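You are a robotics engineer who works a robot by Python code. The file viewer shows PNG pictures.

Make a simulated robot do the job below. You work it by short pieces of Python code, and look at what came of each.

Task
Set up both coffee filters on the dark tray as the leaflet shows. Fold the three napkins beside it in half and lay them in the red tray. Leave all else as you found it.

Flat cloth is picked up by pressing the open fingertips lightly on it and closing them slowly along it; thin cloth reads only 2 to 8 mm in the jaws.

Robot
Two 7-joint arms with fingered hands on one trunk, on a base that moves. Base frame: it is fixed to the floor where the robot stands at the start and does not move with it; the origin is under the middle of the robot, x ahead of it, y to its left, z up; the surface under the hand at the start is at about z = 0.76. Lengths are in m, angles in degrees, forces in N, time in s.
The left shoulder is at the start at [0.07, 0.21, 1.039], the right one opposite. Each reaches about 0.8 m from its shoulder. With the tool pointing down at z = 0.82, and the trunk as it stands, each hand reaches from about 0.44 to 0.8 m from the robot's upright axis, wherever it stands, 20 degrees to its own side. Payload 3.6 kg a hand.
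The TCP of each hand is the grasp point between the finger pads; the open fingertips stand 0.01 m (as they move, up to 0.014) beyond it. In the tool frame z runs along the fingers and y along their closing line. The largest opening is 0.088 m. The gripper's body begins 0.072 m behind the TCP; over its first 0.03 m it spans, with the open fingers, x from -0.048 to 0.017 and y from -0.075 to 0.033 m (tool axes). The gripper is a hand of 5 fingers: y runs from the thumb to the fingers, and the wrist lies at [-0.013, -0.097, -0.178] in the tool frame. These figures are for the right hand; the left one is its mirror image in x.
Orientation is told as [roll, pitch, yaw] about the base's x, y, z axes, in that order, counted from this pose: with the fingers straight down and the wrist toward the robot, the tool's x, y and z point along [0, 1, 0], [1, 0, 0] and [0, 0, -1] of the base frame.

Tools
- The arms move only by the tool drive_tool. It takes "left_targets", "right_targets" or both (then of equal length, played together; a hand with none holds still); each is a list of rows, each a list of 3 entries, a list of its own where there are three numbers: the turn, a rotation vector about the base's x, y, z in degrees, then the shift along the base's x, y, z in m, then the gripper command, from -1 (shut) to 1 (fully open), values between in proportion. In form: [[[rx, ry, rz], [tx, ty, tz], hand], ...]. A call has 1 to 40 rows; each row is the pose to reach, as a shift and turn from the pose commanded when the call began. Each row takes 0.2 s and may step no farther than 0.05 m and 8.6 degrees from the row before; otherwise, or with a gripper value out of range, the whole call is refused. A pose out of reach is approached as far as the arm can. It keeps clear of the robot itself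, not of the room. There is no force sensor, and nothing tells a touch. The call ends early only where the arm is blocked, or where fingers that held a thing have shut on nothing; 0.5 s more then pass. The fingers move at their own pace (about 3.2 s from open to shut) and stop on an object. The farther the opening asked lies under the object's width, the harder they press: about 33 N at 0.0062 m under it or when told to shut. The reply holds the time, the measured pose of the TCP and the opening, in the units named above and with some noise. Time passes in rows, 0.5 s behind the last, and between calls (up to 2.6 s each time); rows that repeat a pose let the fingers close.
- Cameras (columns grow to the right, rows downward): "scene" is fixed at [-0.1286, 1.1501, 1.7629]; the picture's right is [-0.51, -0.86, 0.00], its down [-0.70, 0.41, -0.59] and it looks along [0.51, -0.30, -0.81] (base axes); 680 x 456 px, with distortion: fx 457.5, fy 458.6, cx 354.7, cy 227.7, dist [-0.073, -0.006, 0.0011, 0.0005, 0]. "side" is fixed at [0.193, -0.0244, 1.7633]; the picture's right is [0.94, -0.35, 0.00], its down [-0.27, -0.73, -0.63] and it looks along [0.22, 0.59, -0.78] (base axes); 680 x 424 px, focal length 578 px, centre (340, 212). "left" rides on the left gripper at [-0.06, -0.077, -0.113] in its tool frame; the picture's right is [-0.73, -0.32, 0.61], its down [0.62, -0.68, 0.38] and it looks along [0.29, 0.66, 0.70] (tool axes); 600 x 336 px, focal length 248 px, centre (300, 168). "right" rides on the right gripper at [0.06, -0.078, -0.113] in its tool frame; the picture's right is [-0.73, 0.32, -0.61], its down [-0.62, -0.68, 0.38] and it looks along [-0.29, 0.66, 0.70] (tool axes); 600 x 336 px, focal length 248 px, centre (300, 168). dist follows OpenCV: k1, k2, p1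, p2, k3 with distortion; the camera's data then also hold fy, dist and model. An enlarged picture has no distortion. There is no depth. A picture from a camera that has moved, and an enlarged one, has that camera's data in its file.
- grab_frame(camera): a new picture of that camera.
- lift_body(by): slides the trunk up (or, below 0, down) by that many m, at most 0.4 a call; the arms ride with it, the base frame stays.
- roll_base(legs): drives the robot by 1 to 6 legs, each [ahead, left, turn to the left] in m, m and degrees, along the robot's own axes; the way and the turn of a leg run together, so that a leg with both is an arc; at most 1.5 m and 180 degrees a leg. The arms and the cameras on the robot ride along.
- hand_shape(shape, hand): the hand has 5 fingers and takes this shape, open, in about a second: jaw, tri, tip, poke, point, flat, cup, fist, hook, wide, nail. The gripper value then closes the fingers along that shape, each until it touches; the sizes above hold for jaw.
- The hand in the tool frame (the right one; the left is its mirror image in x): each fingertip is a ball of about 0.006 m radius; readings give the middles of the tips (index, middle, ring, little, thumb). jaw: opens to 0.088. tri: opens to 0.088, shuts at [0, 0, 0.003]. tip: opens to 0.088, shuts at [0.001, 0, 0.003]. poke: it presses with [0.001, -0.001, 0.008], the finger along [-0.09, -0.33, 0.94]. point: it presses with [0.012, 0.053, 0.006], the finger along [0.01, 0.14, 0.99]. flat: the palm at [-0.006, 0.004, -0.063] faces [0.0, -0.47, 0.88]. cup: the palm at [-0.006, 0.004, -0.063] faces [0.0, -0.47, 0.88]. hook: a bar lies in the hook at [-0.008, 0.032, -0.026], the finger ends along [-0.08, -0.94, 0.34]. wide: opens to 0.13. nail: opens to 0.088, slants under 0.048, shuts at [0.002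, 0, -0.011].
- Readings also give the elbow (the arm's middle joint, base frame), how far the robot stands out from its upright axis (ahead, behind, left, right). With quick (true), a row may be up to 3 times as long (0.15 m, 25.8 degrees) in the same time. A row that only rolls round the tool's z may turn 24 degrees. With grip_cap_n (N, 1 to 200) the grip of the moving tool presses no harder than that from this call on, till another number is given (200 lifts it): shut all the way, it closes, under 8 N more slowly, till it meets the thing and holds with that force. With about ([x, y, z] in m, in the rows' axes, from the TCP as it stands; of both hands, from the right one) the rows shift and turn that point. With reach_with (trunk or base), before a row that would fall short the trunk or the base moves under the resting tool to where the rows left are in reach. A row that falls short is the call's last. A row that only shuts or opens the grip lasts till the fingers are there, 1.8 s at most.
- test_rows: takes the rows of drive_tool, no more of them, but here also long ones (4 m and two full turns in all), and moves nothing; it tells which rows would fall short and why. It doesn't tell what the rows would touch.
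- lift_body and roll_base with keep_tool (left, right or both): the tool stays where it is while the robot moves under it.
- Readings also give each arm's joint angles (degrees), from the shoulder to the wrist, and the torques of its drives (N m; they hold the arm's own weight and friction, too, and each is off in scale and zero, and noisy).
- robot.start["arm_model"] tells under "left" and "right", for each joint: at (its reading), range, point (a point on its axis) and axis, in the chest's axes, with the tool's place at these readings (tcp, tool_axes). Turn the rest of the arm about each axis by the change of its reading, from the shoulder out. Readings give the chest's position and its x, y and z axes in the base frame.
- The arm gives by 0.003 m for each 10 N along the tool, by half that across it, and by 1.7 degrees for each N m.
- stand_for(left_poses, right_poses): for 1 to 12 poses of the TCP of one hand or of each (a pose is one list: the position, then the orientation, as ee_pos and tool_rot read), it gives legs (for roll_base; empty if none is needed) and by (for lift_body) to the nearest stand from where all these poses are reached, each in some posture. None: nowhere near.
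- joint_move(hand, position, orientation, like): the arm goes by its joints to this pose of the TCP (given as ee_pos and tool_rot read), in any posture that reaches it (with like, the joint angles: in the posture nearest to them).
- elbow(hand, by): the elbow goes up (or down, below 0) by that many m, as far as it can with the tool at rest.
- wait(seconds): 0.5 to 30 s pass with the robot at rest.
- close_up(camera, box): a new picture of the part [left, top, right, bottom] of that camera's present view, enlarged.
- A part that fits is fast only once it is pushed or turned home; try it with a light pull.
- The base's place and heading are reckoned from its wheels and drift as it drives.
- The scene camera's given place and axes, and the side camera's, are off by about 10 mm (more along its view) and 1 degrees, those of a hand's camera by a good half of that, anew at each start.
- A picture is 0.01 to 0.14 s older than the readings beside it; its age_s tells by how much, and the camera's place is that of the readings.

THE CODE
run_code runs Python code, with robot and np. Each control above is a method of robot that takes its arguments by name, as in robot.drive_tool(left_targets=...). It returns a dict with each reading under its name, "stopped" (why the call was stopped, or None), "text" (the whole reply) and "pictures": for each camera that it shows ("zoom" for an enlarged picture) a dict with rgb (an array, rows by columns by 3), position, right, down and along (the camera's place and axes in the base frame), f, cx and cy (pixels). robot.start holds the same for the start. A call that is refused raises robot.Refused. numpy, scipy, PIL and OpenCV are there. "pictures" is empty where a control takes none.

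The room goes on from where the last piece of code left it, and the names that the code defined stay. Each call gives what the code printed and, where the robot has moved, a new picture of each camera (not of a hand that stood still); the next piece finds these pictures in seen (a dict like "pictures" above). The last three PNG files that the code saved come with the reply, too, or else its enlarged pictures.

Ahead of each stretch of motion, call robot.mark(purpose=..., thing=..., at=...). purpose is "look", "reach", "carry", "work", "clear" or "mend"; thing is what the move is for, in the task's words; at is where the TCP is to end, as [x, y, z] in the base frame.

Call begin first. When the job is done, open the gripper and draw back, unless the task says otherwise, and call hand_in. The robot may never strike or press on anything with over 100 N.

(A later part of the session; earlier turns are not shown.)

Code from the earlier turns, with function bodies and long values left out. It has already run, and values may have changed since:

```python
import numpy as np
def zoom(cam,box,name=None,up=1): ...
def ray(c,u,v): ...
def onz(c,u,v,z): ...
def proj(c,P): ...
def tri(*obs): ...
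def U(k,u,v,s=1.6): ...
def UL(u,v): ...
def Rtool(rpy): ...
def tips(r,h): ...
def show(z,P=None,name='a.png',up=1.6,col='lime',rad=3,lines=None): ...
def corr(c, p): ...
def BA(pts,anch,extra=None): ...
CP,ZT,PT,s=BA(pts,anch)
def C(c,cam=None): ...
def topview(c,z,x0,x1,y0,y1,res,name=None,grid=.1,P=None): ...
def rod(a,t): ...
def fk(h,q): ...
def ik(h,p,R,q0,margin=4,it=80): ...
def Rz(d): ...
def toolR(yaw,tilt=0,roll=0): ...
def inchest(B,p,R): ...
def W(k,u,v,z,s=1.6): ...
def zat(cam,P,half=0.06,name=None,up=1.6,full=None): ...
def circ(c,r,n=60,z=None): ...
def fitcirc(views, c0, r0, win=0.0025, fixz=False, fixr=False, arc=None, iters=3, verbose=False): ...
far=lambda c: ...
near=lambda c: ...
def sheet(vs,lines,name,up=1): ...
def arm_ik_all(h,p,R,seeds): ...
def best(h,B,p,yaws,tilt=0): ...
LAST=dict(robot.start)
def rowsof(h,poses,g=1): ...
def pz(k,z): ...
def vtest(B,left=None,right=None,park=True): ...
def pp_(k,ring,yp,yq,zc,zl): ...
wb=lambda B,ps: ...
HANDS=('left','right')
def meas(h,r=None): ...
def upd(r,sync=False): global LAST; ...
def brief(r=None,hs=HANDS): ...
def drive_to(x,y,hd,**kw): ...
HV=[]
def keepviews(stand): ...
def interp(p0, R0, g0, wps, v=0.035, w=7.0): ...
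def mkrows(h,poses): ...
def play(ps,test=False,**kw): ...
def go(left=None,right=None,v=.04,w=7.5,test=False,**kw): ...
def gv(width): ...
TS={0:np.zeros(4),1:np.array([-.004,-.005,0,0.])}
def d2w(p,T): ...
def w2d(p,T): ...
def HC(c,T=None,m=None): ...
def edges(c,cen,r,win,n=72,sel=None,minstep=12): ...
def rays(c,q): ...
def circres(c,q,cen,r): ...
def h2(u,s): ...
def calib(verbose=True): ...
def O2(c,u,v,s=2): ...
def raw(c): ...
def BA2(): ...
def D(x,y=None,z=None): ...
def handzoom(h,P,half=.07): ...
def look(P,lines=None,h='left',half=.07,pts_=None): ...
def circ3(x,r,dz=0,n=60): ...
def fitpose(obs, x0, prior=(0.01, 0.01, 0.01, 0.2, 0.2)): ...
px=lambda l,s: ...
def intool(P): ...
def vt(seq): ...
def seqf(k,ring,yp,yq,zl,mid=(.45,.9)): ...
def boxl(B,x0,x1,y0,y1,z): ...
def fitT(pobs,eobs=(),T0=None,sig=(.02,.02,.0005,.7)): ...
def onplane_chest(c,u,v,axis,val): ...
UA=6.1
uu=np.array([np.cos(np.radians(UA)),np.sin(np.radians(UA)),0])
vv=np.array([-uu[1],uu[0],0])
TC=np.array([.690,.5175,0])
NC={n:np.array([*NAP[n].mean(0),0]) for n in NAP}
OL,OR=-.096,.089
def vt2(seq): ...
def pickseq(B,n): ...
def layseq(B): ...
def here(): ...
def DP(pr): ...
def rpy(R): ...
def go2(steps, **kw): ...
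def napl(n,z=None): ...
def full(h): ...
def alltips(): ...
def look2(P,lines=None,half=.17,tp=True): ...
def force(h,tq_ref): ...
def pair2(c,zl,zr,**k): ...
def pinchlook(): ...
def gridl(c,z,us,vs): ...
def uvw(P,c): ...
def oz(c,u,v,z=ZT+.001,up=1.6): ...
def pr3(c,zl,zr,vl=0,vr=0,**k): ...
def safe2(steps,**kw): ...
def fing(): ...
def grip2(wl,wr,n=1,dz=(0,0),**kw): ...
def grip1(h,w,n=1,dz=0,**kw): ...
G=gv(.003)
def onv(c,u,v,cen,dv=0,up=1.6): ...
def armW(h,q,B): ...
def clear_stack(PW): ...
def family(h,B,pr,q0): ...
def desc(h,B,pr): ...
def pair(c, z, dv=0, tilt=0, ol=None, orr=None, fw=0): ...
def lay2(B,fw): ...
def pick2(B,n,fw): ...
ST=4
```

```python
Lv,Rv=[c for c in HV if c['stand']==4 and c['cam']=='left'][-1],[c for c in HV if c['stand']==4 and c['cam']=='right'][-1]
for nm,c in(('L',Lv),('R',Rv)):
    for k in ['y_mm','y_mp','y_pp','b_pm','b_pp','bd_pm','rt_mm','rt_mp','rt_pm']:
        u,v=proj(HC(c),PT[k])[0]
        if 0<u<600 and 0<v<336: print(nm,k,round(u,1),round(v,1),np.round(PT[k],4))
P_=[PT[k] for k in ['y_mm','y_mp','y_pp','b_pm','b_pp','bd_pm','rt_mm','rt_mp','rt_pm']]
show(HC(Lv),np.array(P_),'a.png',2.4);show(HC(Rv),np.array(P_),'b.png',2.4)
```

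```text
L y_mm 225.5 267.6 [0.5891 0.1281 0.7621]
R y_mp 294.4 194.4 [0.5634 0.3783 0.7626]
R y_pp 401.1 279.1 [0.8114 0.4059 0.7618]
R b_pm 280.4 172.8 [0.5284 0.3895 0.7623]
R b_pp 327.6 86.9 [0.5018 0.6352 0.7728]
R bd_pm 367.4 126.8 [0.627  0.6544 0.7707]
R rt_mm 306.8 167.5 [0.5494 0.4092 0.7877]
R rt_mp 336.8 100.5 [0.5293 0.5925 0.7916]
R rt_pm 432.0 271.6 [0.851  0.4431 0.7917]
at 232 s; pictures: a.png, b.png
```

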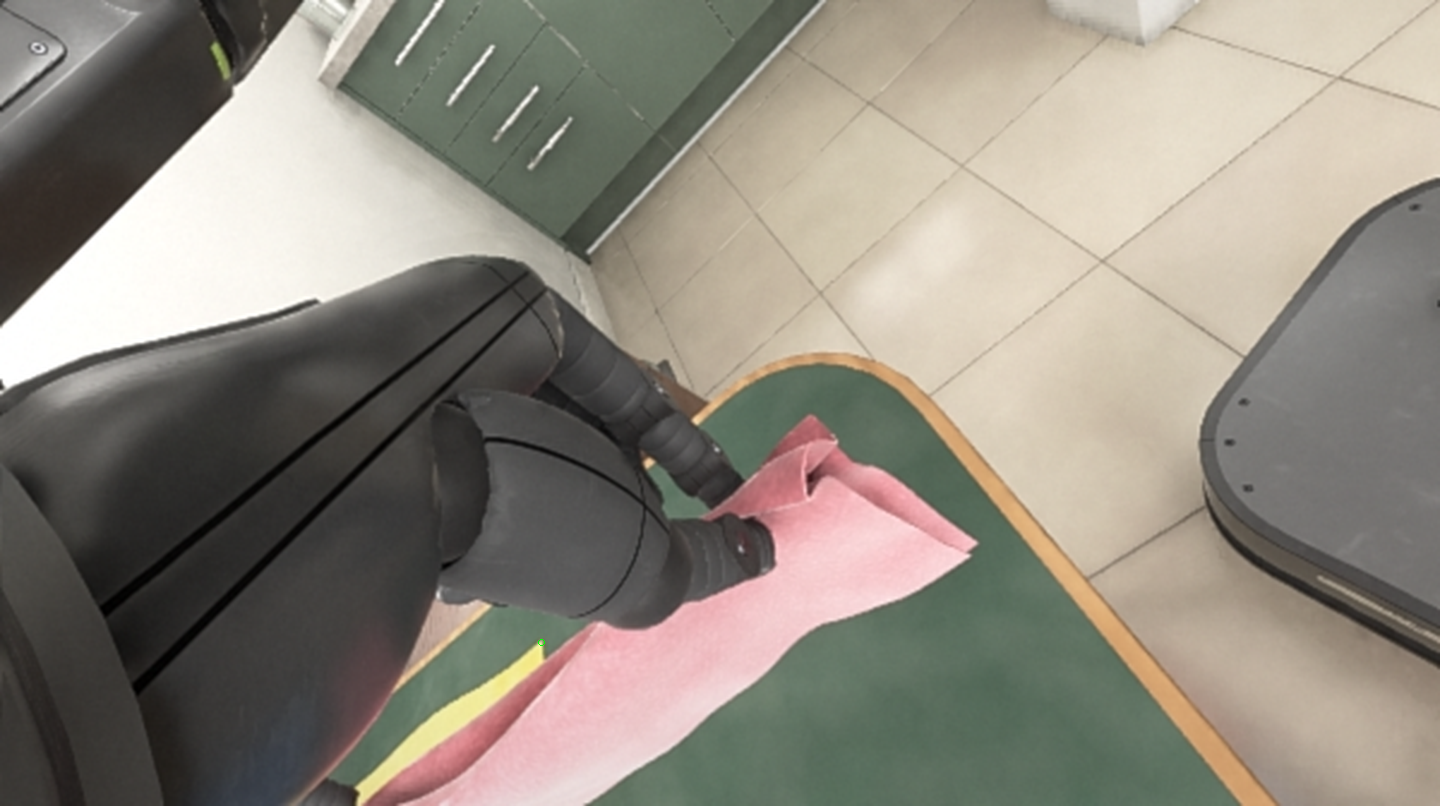

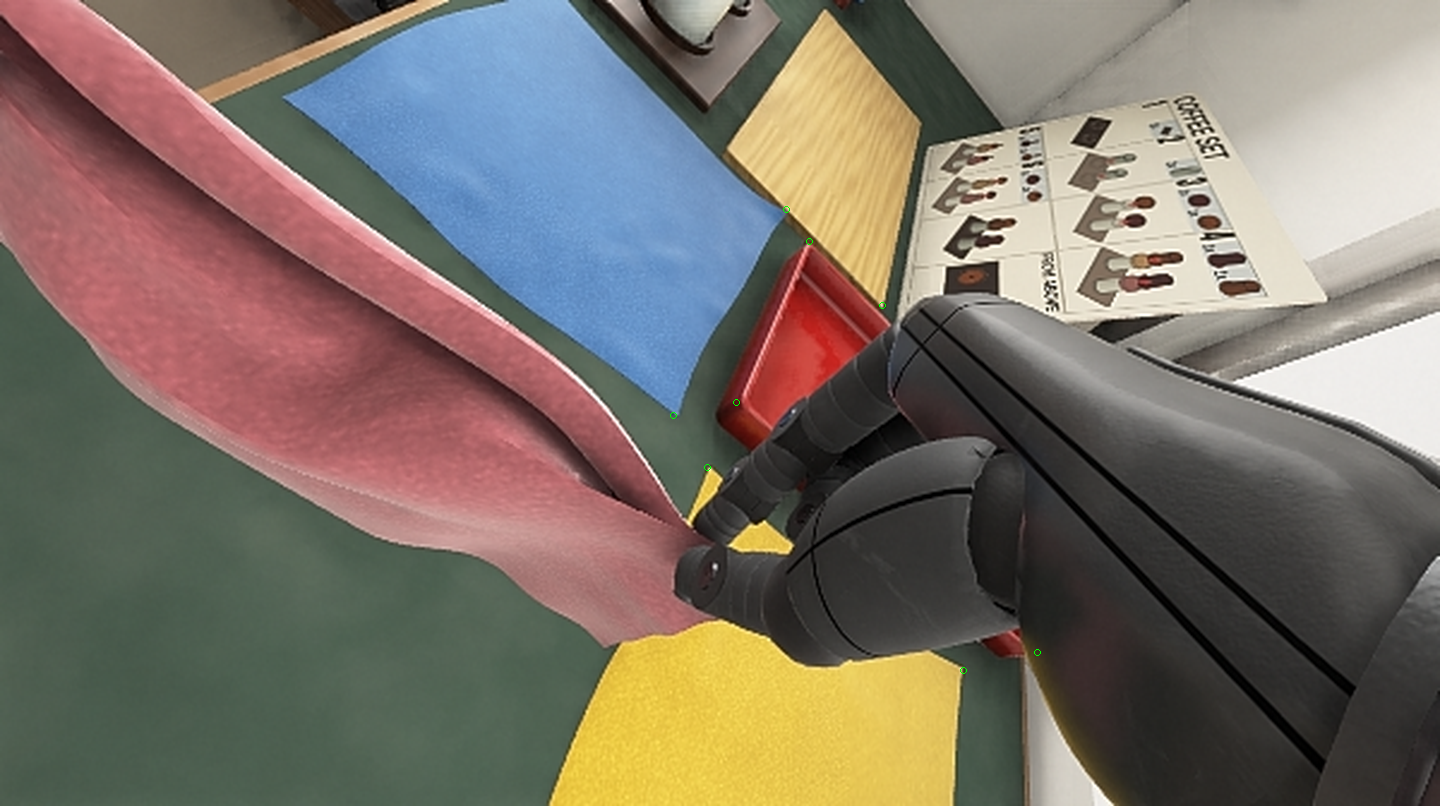

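```python
HV[:]=[c for c in HV if c['stand']!=4]
Lv,Rv=full('left'),full('right')
KS=['y_mm','y_mp','y_pp','b_pm','b_pp','bd_pm','rt_mm','rt_mp','rt_pm']
obs=[(Lv,315.3,125.5,PT['y_mm'],1.),(Lv,406,249,PT['y_mp'],1.),(Lv,441,242,PT['b_pm'],1.),(Rv,241.5,280.8,PT['y_pp'],1.),(Rv,234,76.5,PT['bd_pm'],1.5)]
T,res=fitT(obs);print(T,np.round(res,1));TS[4]=T
P_=np.array([PT[k] for k in KS])
show(HC(Lv),P_,'a.png',2.4);show(HC(Rv),P_,'b.png',2.4)
for h in HANDS: print(h,uvw(d2w(meas(h)[0],TS[ST]),TC))
```

```text
[-0.001  -0.0113  0.0002 -0.7964] [-0.1 -0.3 -0.3 -0.2 -0.2  1.5 -0.6  0.2  0.4  1.  -2.4  1.  -1.6 -1.5]
left [[-0.1332 -0.1165  0.9444]]
right [[ 0.0532 -0.1276  0.9436]]
at 233 s; pictures: a.png, b.png
```

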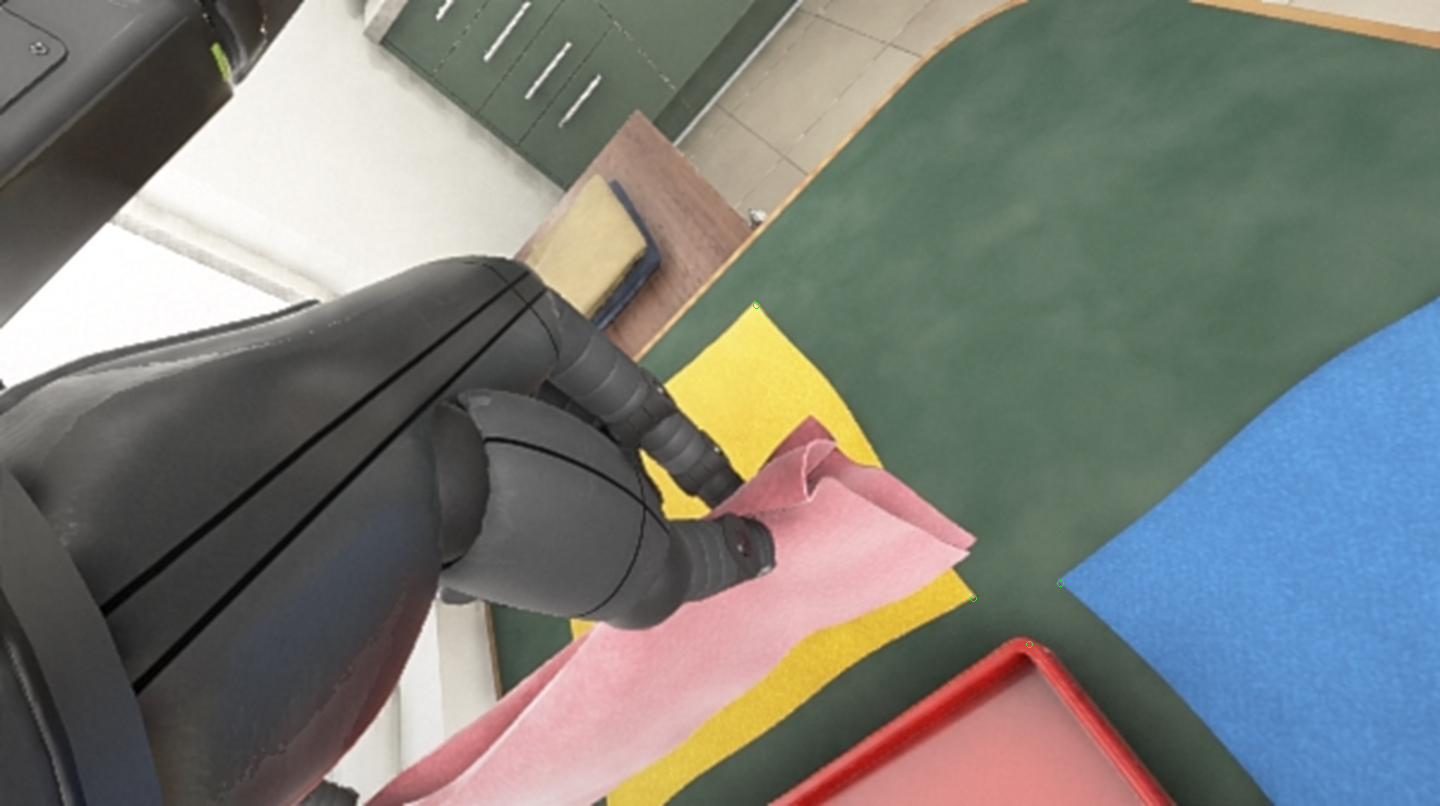

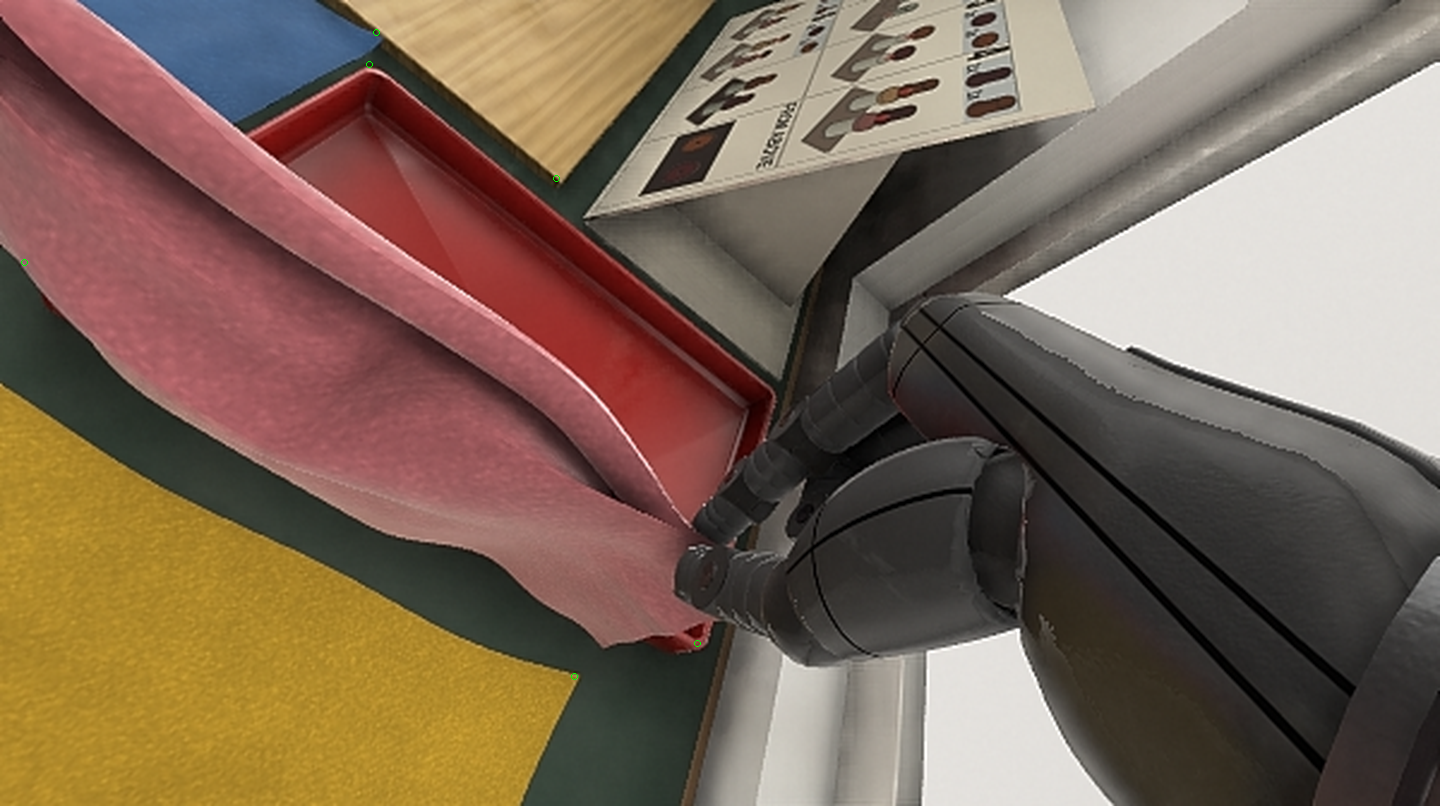

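```python
ol_,or_=OL-.001,OR+.001
def lp(v,z,fw=12,**k): return pair(TC,z,v,fw=fw,ol=ol_,orr=or_,**k)
robot.mark(purpose='carry',thing='pink napkin',at=DP(lp(.04,.78)[0])[0].tolist())
safe2([(lp(-.115,.888),G,.015),(lp(-.07,.865),G,.013),(lp(-.02,.832),G,.012)]);brief()
_=look2(np.r_[TC[:2],.79],half=.15,tp=False)
```

```text
t 236.4 stopped None base [0.141, 0.3654, 22.6] chest [0.1429, 0.3639, 1.1486]
  left [0.5992, 0.5015, 0.8323] [11.9, 0.0, -83.0] w 0.0006 cmd [0.6001 0.5014 0.8318] q [78.1, 23.8, -99.1, 91.8, 96.9, -41.2, -49.4] elb [0.349, 0.783, 1.084]
  right [0.7845, 0.5241, 0.832] [-12.1, 0.1, 96.8] w 0.0006 cmd [0.7858 0.5238 0.8318] q [65.5, 23.4, -68.1, 57.4, 86.5, -54.1, -55.7] elb [0.571, 0.209, 1.037]
at 236 s; pictures: scene, right, left, side, a.png, b.png, c.png
```

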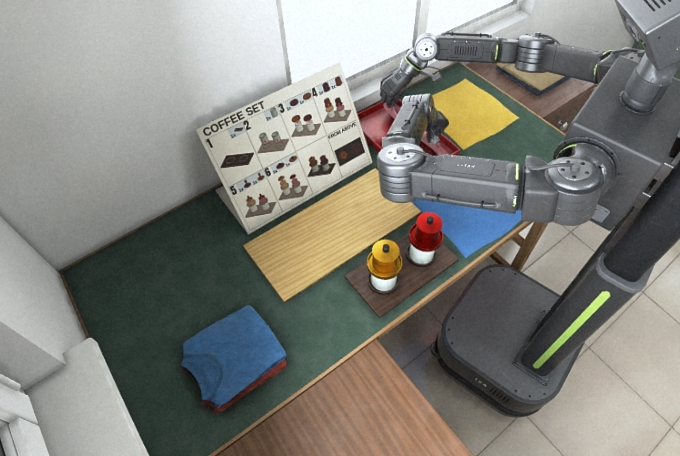

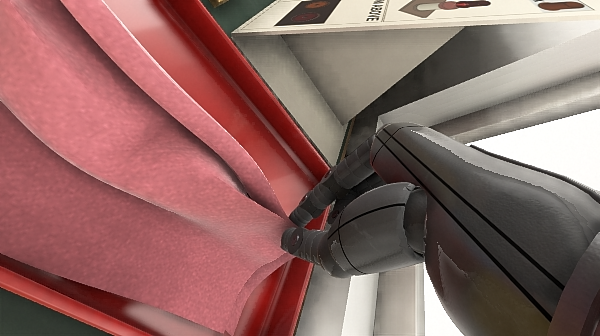

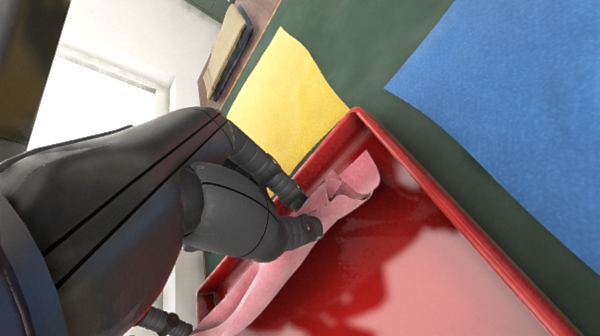

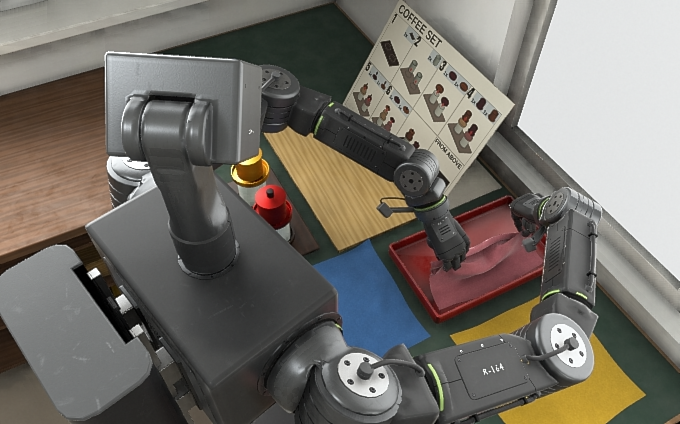

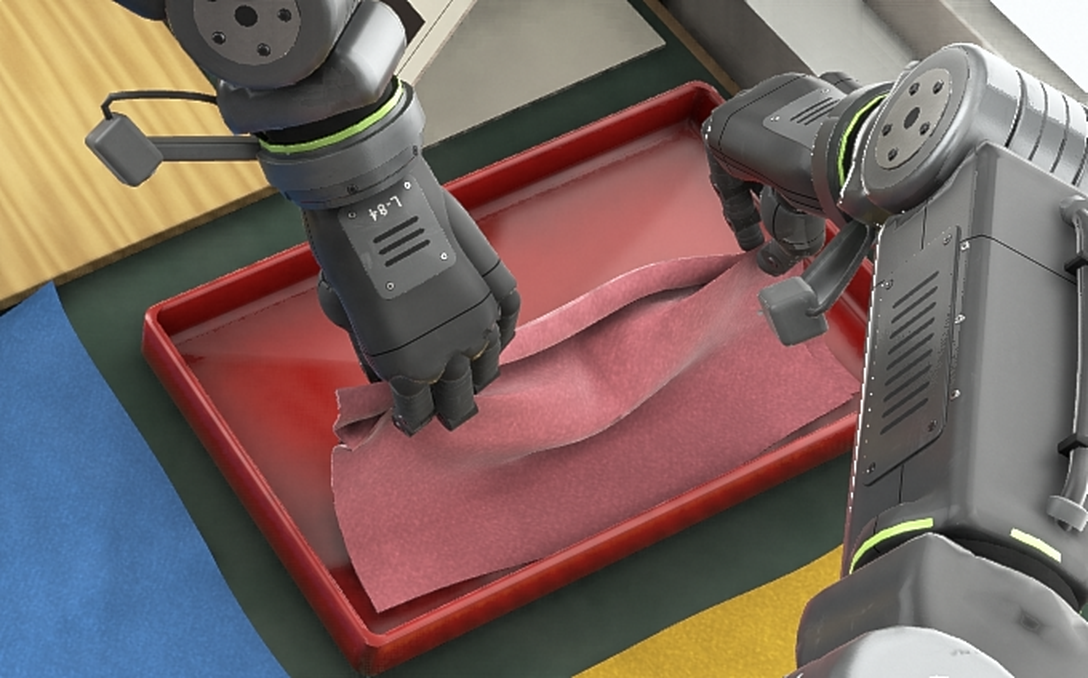

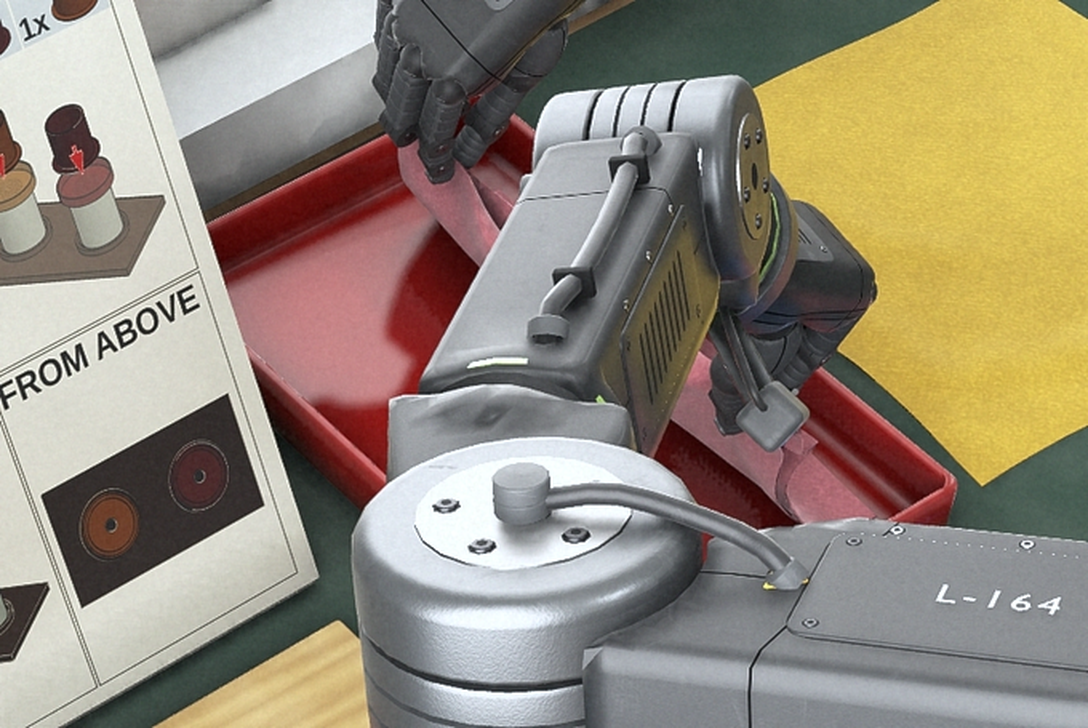

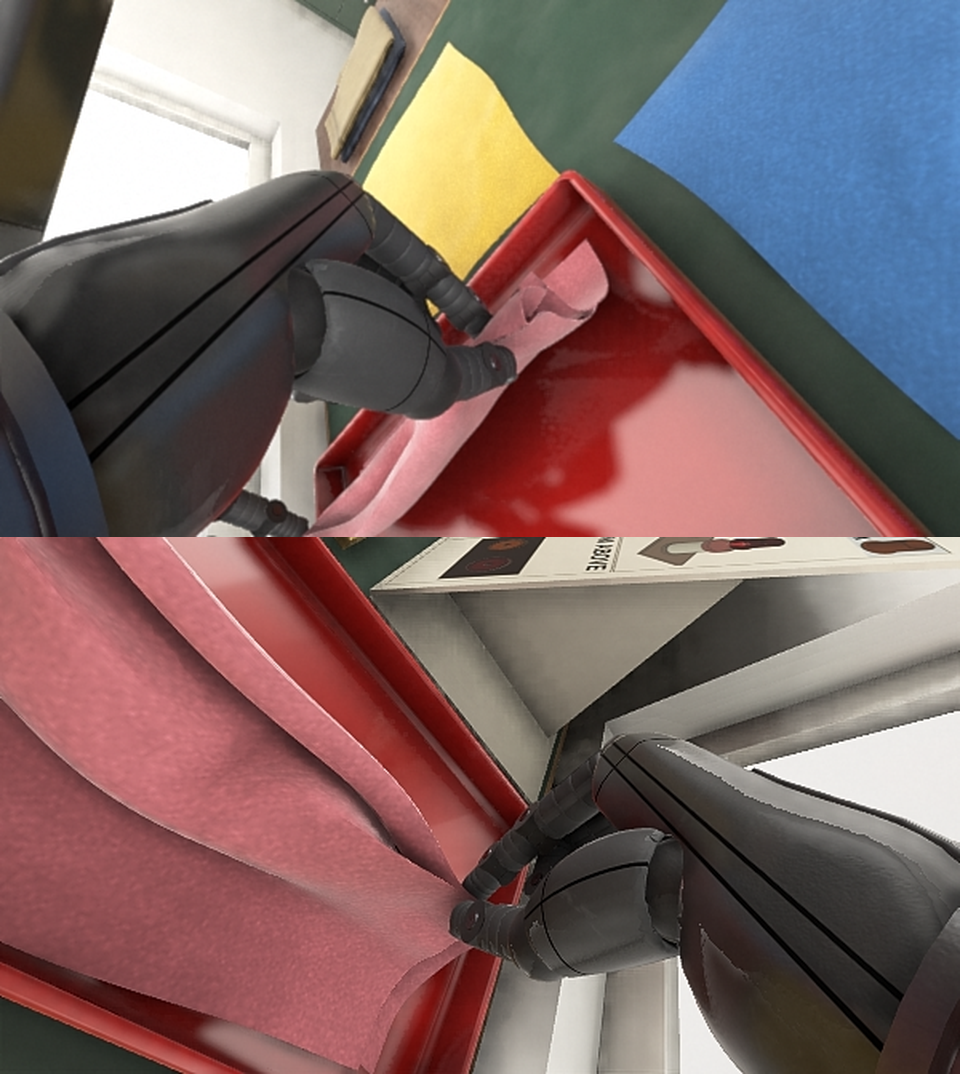

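```python
safe2([(lp(.015,.80),G,.011),(lp(.043,.781),G,.009)]);brief();fing()
_=look2(np.r_[TC[:2],.78],half=.13,tp=False)
```

```text
t 239.3 stopped None base [0.141, 0.3654, 22.6] chest [0.1428, 0.3644, 1.148]
  left [0.5914, 0.5638, 0.7806] [12.0, 0.0, -83.0] w 0.0006 cmd [0.5926 0.5639 0.7808] q [71.5, 29.9, -98.1, 86.9, 102.0, -40.8, -65.1] elb [0.318, 0.803, 1.055]
  right [0.7772, 0.5866, 0.7808] [-12.1, 0.2, 96.8] w 0.0006 cmd [0.7782 0.5863 0.7808] q [64.7, 6.6, -66.7, 33.5, 87.2, -49.4, -66.3] elb [0.549, 0.296, 1.027]
left z 0.7806 w 0.0006 idx [-0.0013  0.0061  0.0033] mid [ 0.0068 -0.0031 -0.0412] th [-0.0001 -0.0069  0.0031] F [-0.  -3.6 -2.5]
right z 0.7808 w 0.0006 idx [0.0017 0.0064 0.0023] mid [-0.0071 -0.0029 -0.0407] th [ 0.0005 -0.0068  0.0027] F [-0.4 -1.7 -1.8]
at 240 s; pictures: scene, right, left, side, a.png, b.png, c.png
```

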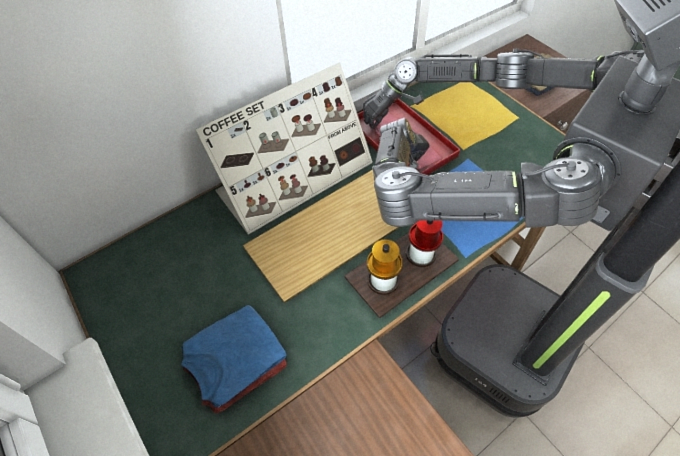

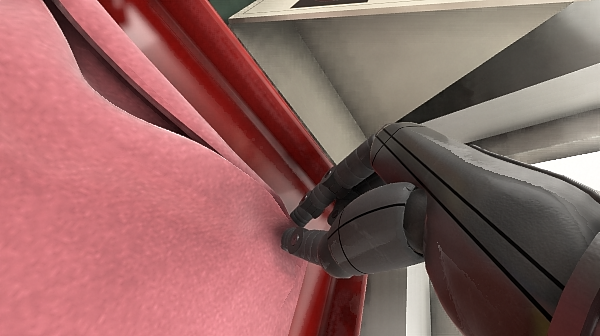

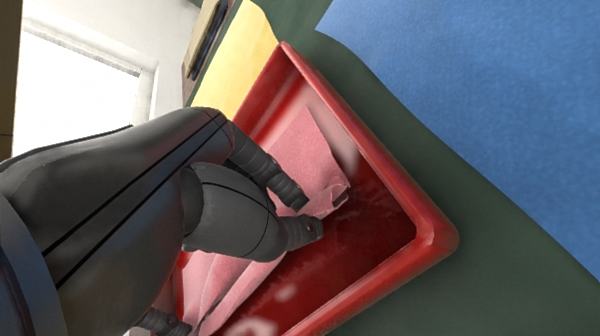

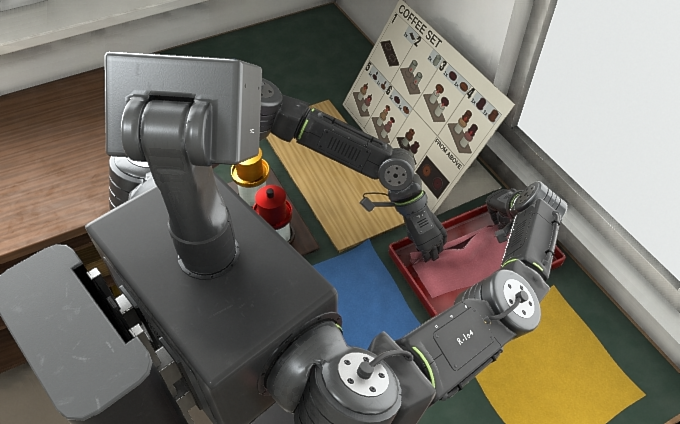

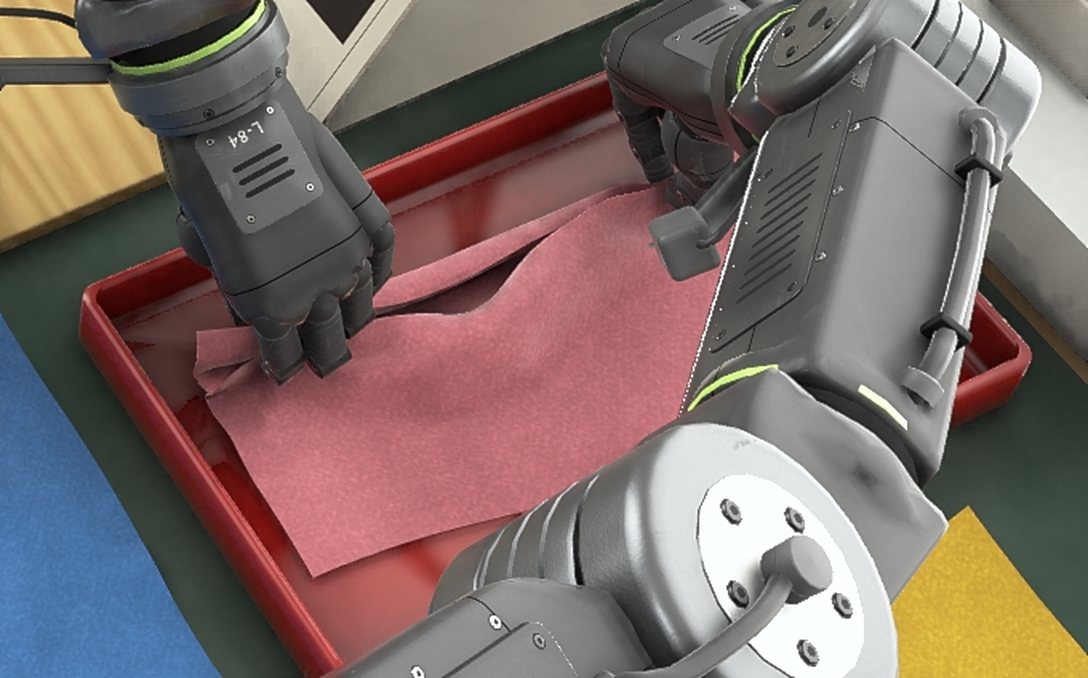

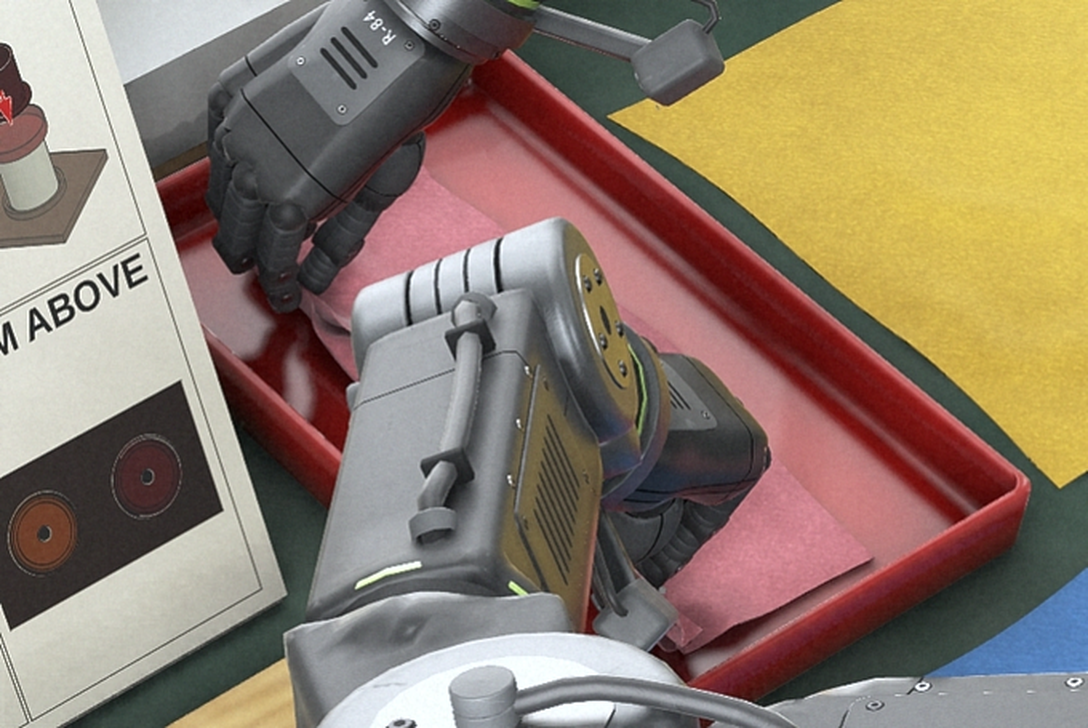

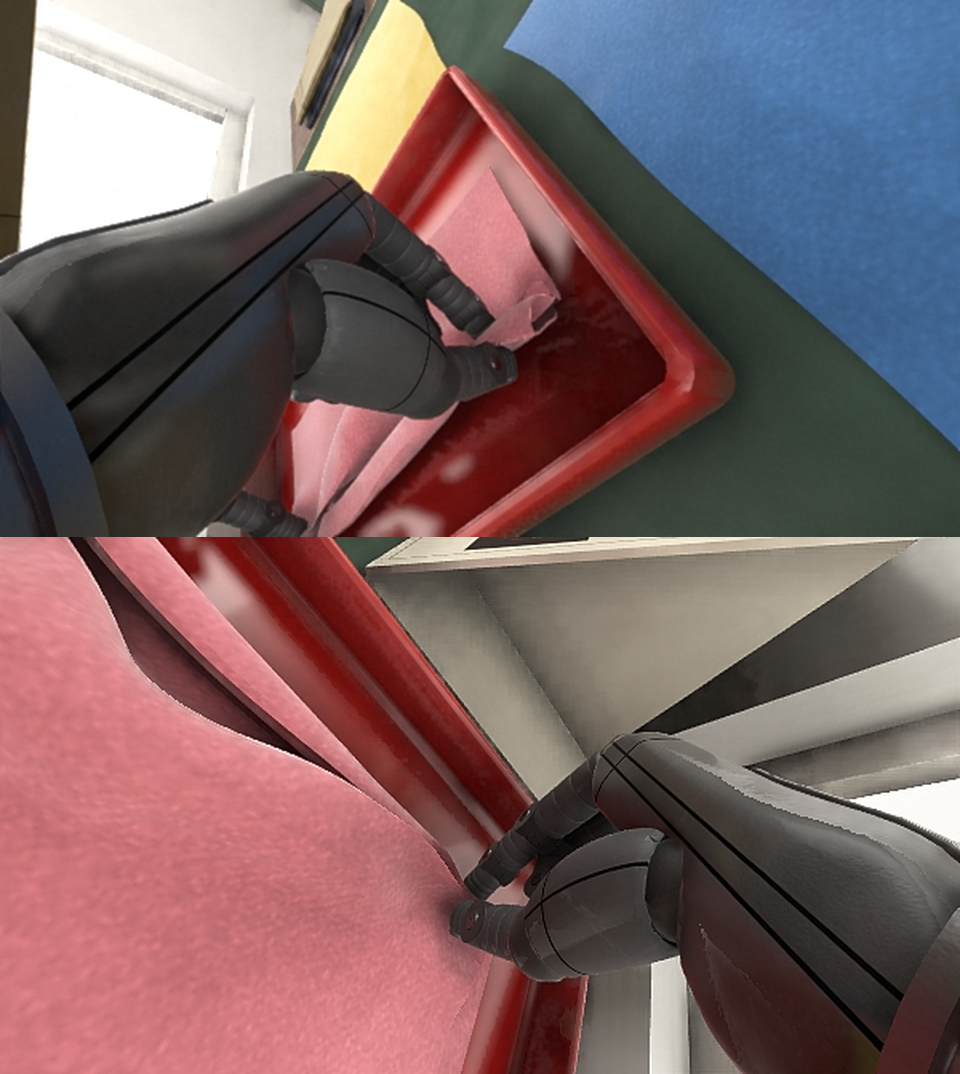

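```python
robot.mark(purpose='clear',thing='pink napkin',at=DP(lp(-.05,.87)[0])[0].tolist())
grip2(.022,.022,n=1)
safe2([(lp(.045,.80),gv(.026),.01),(lp(.035,.84),gv(.04),.02),(lp(-.10,.87),gv(.06),.035)]);brief();fing()
_=look2(np.r_[TC[:2],.78],half=.13,tp=False)
```

```text
t 241.0 stopped None
left z 0.7806 w 0.0195 idx [0.0002 0.0175 0.0034] mid [ 0.0077 -0.0026 -0.0399] th [ 0.0007 -0.0185  0.0029] F [-0.2 -3.8 -1.9]
right z 0.7807 w 0.0202 idx [0.0002 0.0161 0.0035] mid [-0.0066 -0.0036 -0.0398] th [ 0.0005 -0.0169  0.003 ] F [-0.9 -2.2 -1.9]
t 244.2 stopped None base [0.141, 0.3654, 22.6] chest [0.1431, 0.3632, 1.1482]
  left [0.6089, 0.4209, 0.87] [12.0, 0.1, -83.0] w 0.0624 cmd [0.6098 0.4219 0.8698] q [83.8, 12.5, -100.4, 90.5, 93.9, -40.7, -35.8] elb [0.389, 0.735, 1.11]
  right [0.7945, 0.4436, 0.8694] [-12.1, 0.1, 96.8] w 0.0622 cmd [0.7954 0.4444 0.8698] q [66.7, 37.4, -67.7, 69.4, 92.0, -57.8, -56.5] elb [0.572, 0.136, 1.056]
left z 0.87 w 0.0624 idx [-0.0001  0.0364  0.0039] mid [ 0.0077 -0.0026 -0.0399] th [ 0.     -0.0361  0.0031] F [-2.9 -1.3 -1.1]
right z 0.8694 w 0.0622 idx [0.0002 0.036  0.0041] mid [-0.0066 -0.0036 -0.0398] th [-0.0004 -0.0355  0.0036] F [-1.5 -1.2 -1.3]
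at 244 s; pictures: scene, right, left, side, a.png, b.png, c.png
```

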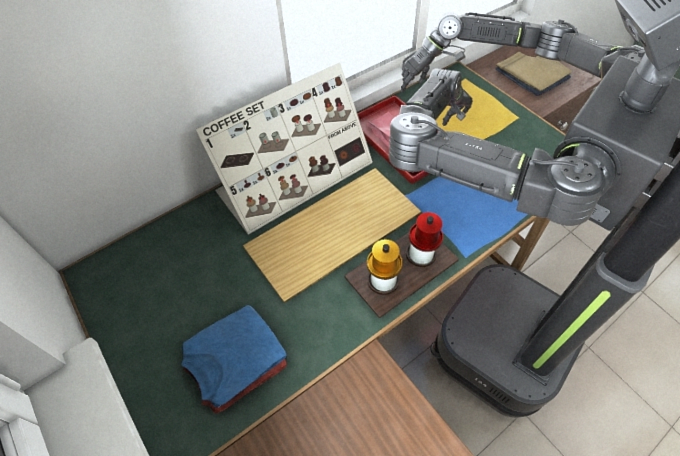

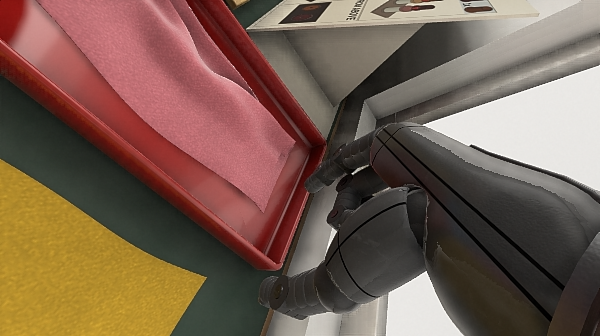

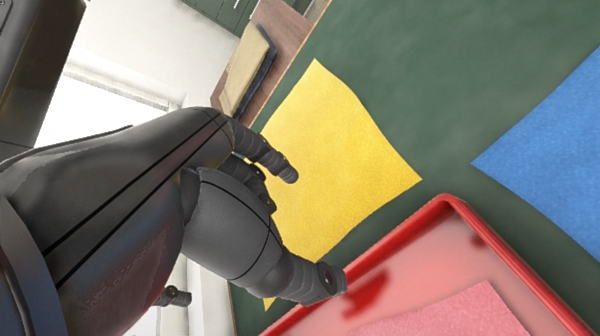

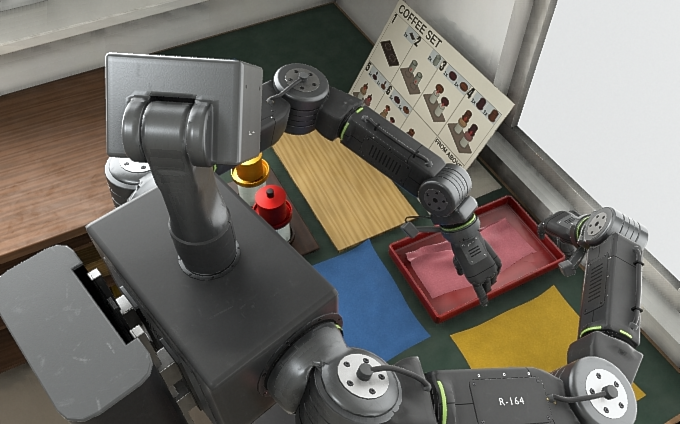

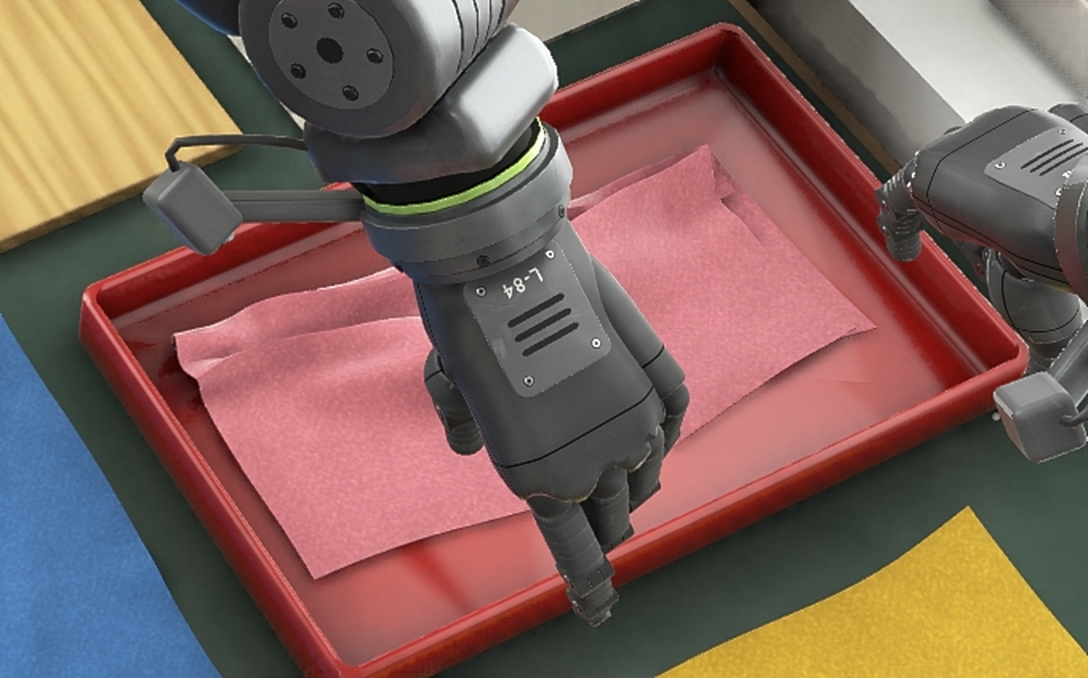

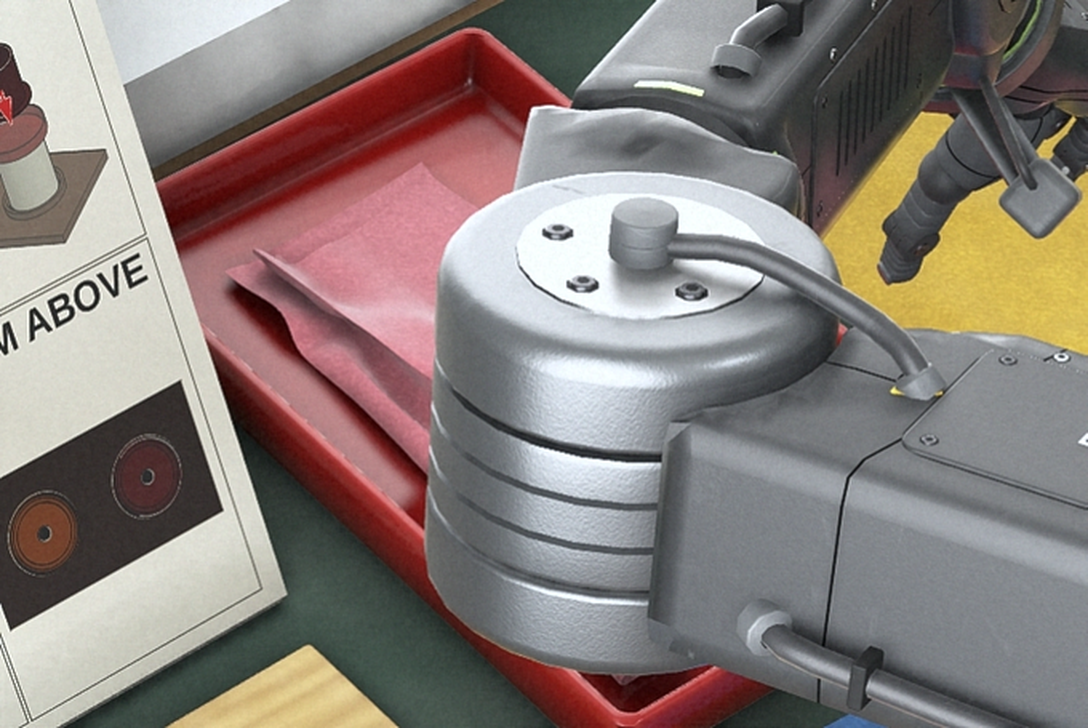

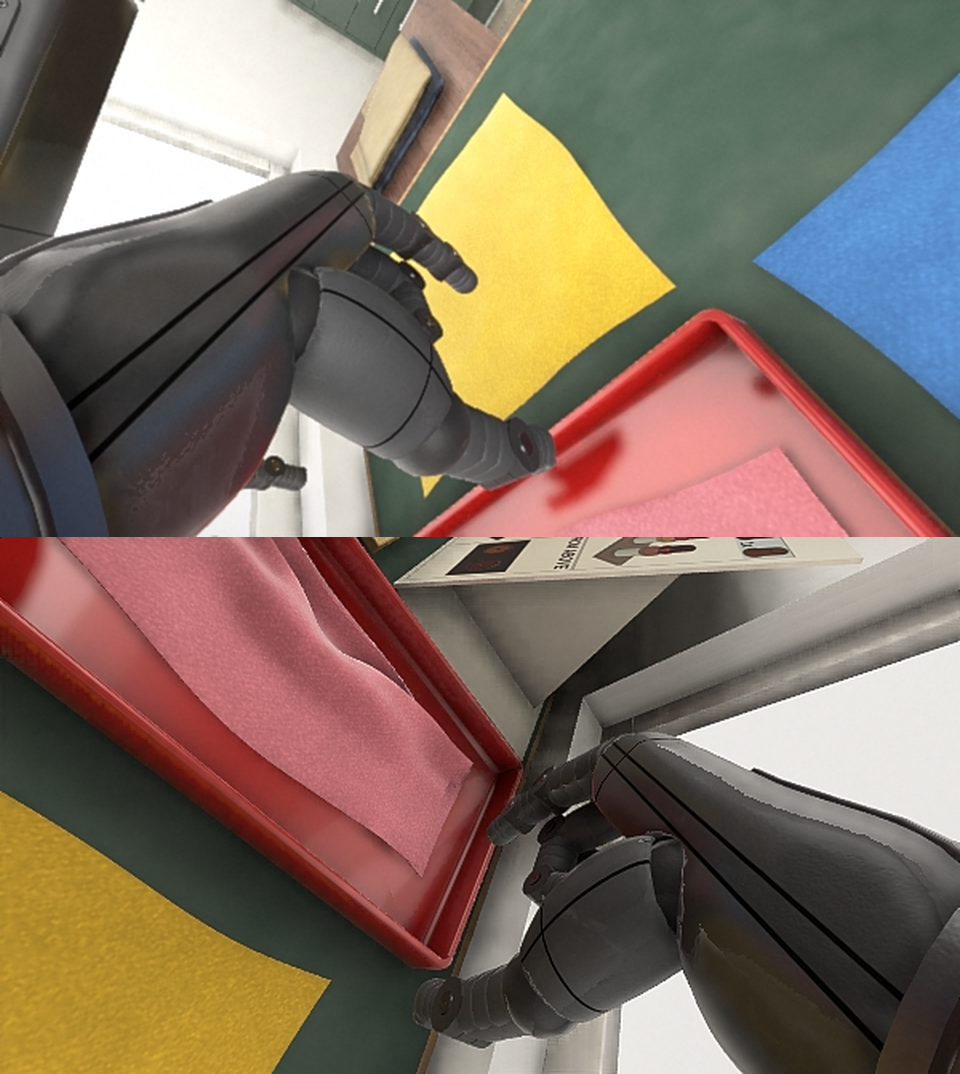

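```python
va,vb,vl,vr=_
for nm,(u,v,z) in dict(nfree=(314,578,.768),nfold=(174,335,.778),ffree=(877,329,.768),ffold=(708,144,.778),nedge=(203,400,.772)).items(): print(nm,uvw(oz(va,u,v,z),TC))
p,e=tri((va,*px((877,329),1.6)),(vb,*px((421,162),1.6)),(vr,*px((420,877-537),1.6)));print('ffree',uvw(p,TC),np.round(e,4))
p,e=tri((va,*px((708,144),1.6)),(vb,*px((254,250),1.6)),(vr,*px((475,764-537),1.6)));print('fcrest',uvw(p,TC),np.round(e,4))
p,e=tri((va,*px((314,578),1.6)),(vl,*px((779,447),1.6)));print('nfree',uvw(p,TC),np.round(e,4))
Lv2,Rv2=full('left'),full('right')
obs2=obs[:4]+[(Lv2,*px((503,93),1.6),PT['y_mm'],1.),(Lv2,*px((677,287),1.6),PT['y_mp'],1.),(Lv2,*px((753,262),1.6),PT['b_pm'],1.),(Lv2,*px((425,498),1.6),PT['y_pp'],1.),(Rv2,*px((331,981-537),1.6),PT['y_pp'],1.)]
T,res=fitT(obs2);print(T,np.round(res,1))
for k in ['y_mm','y_mp','y_pp','y_pm']: print(k,uvw(PT[k],NC['yellow']))
zz=HC(handzoom('right',np.r_[TC[:2],.775]+vv*.03+uu*.05,.11));show(zz,None,'a.png',2)
```

```text
nfree [[-0.1304 -0.0441  0.768 ]]
nfold [[-0.1259  0.0664  0.778 ]]
ffree [[ 0.1246 -0.0462  0.768 ]]
ffold [[0.1142 0.0522 0.778 ]]
nedge [[-0.1286  0.0389  0.772 ]]
ffree [[ 0.1262 -0.0451  0.7673]] [0.0011 0.0003 0.0014]
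fcrest [[0.1106 0.0484 0.7857]] [0.0013 0.0016 0.0029]
nfree [[-0.132  -0.0451  0.7704]] [0.0005 0.0005]
[ 0.0003 -0.0109 -0.0002 -0.8834] [ 0.1  0.  -0.9 -0.1 -0.3  1.2 -0.2 -0.4  0.9  0.3 -2.6  0.4  0.6  1.4 -1.8  0.4  0.   0.2  0.   0.3 -4.7 -0.4]
y_mm [[-0.1248 -0.1263  0.7621]]
y_mp [[-0.1238  0.1252  0.7626]]
y_pp [[0.1258 0.1263 0.7618]]
y_pm [[ 0.1228 -0.1252  0.7627]]
at 244 s; pictures: a.png
```

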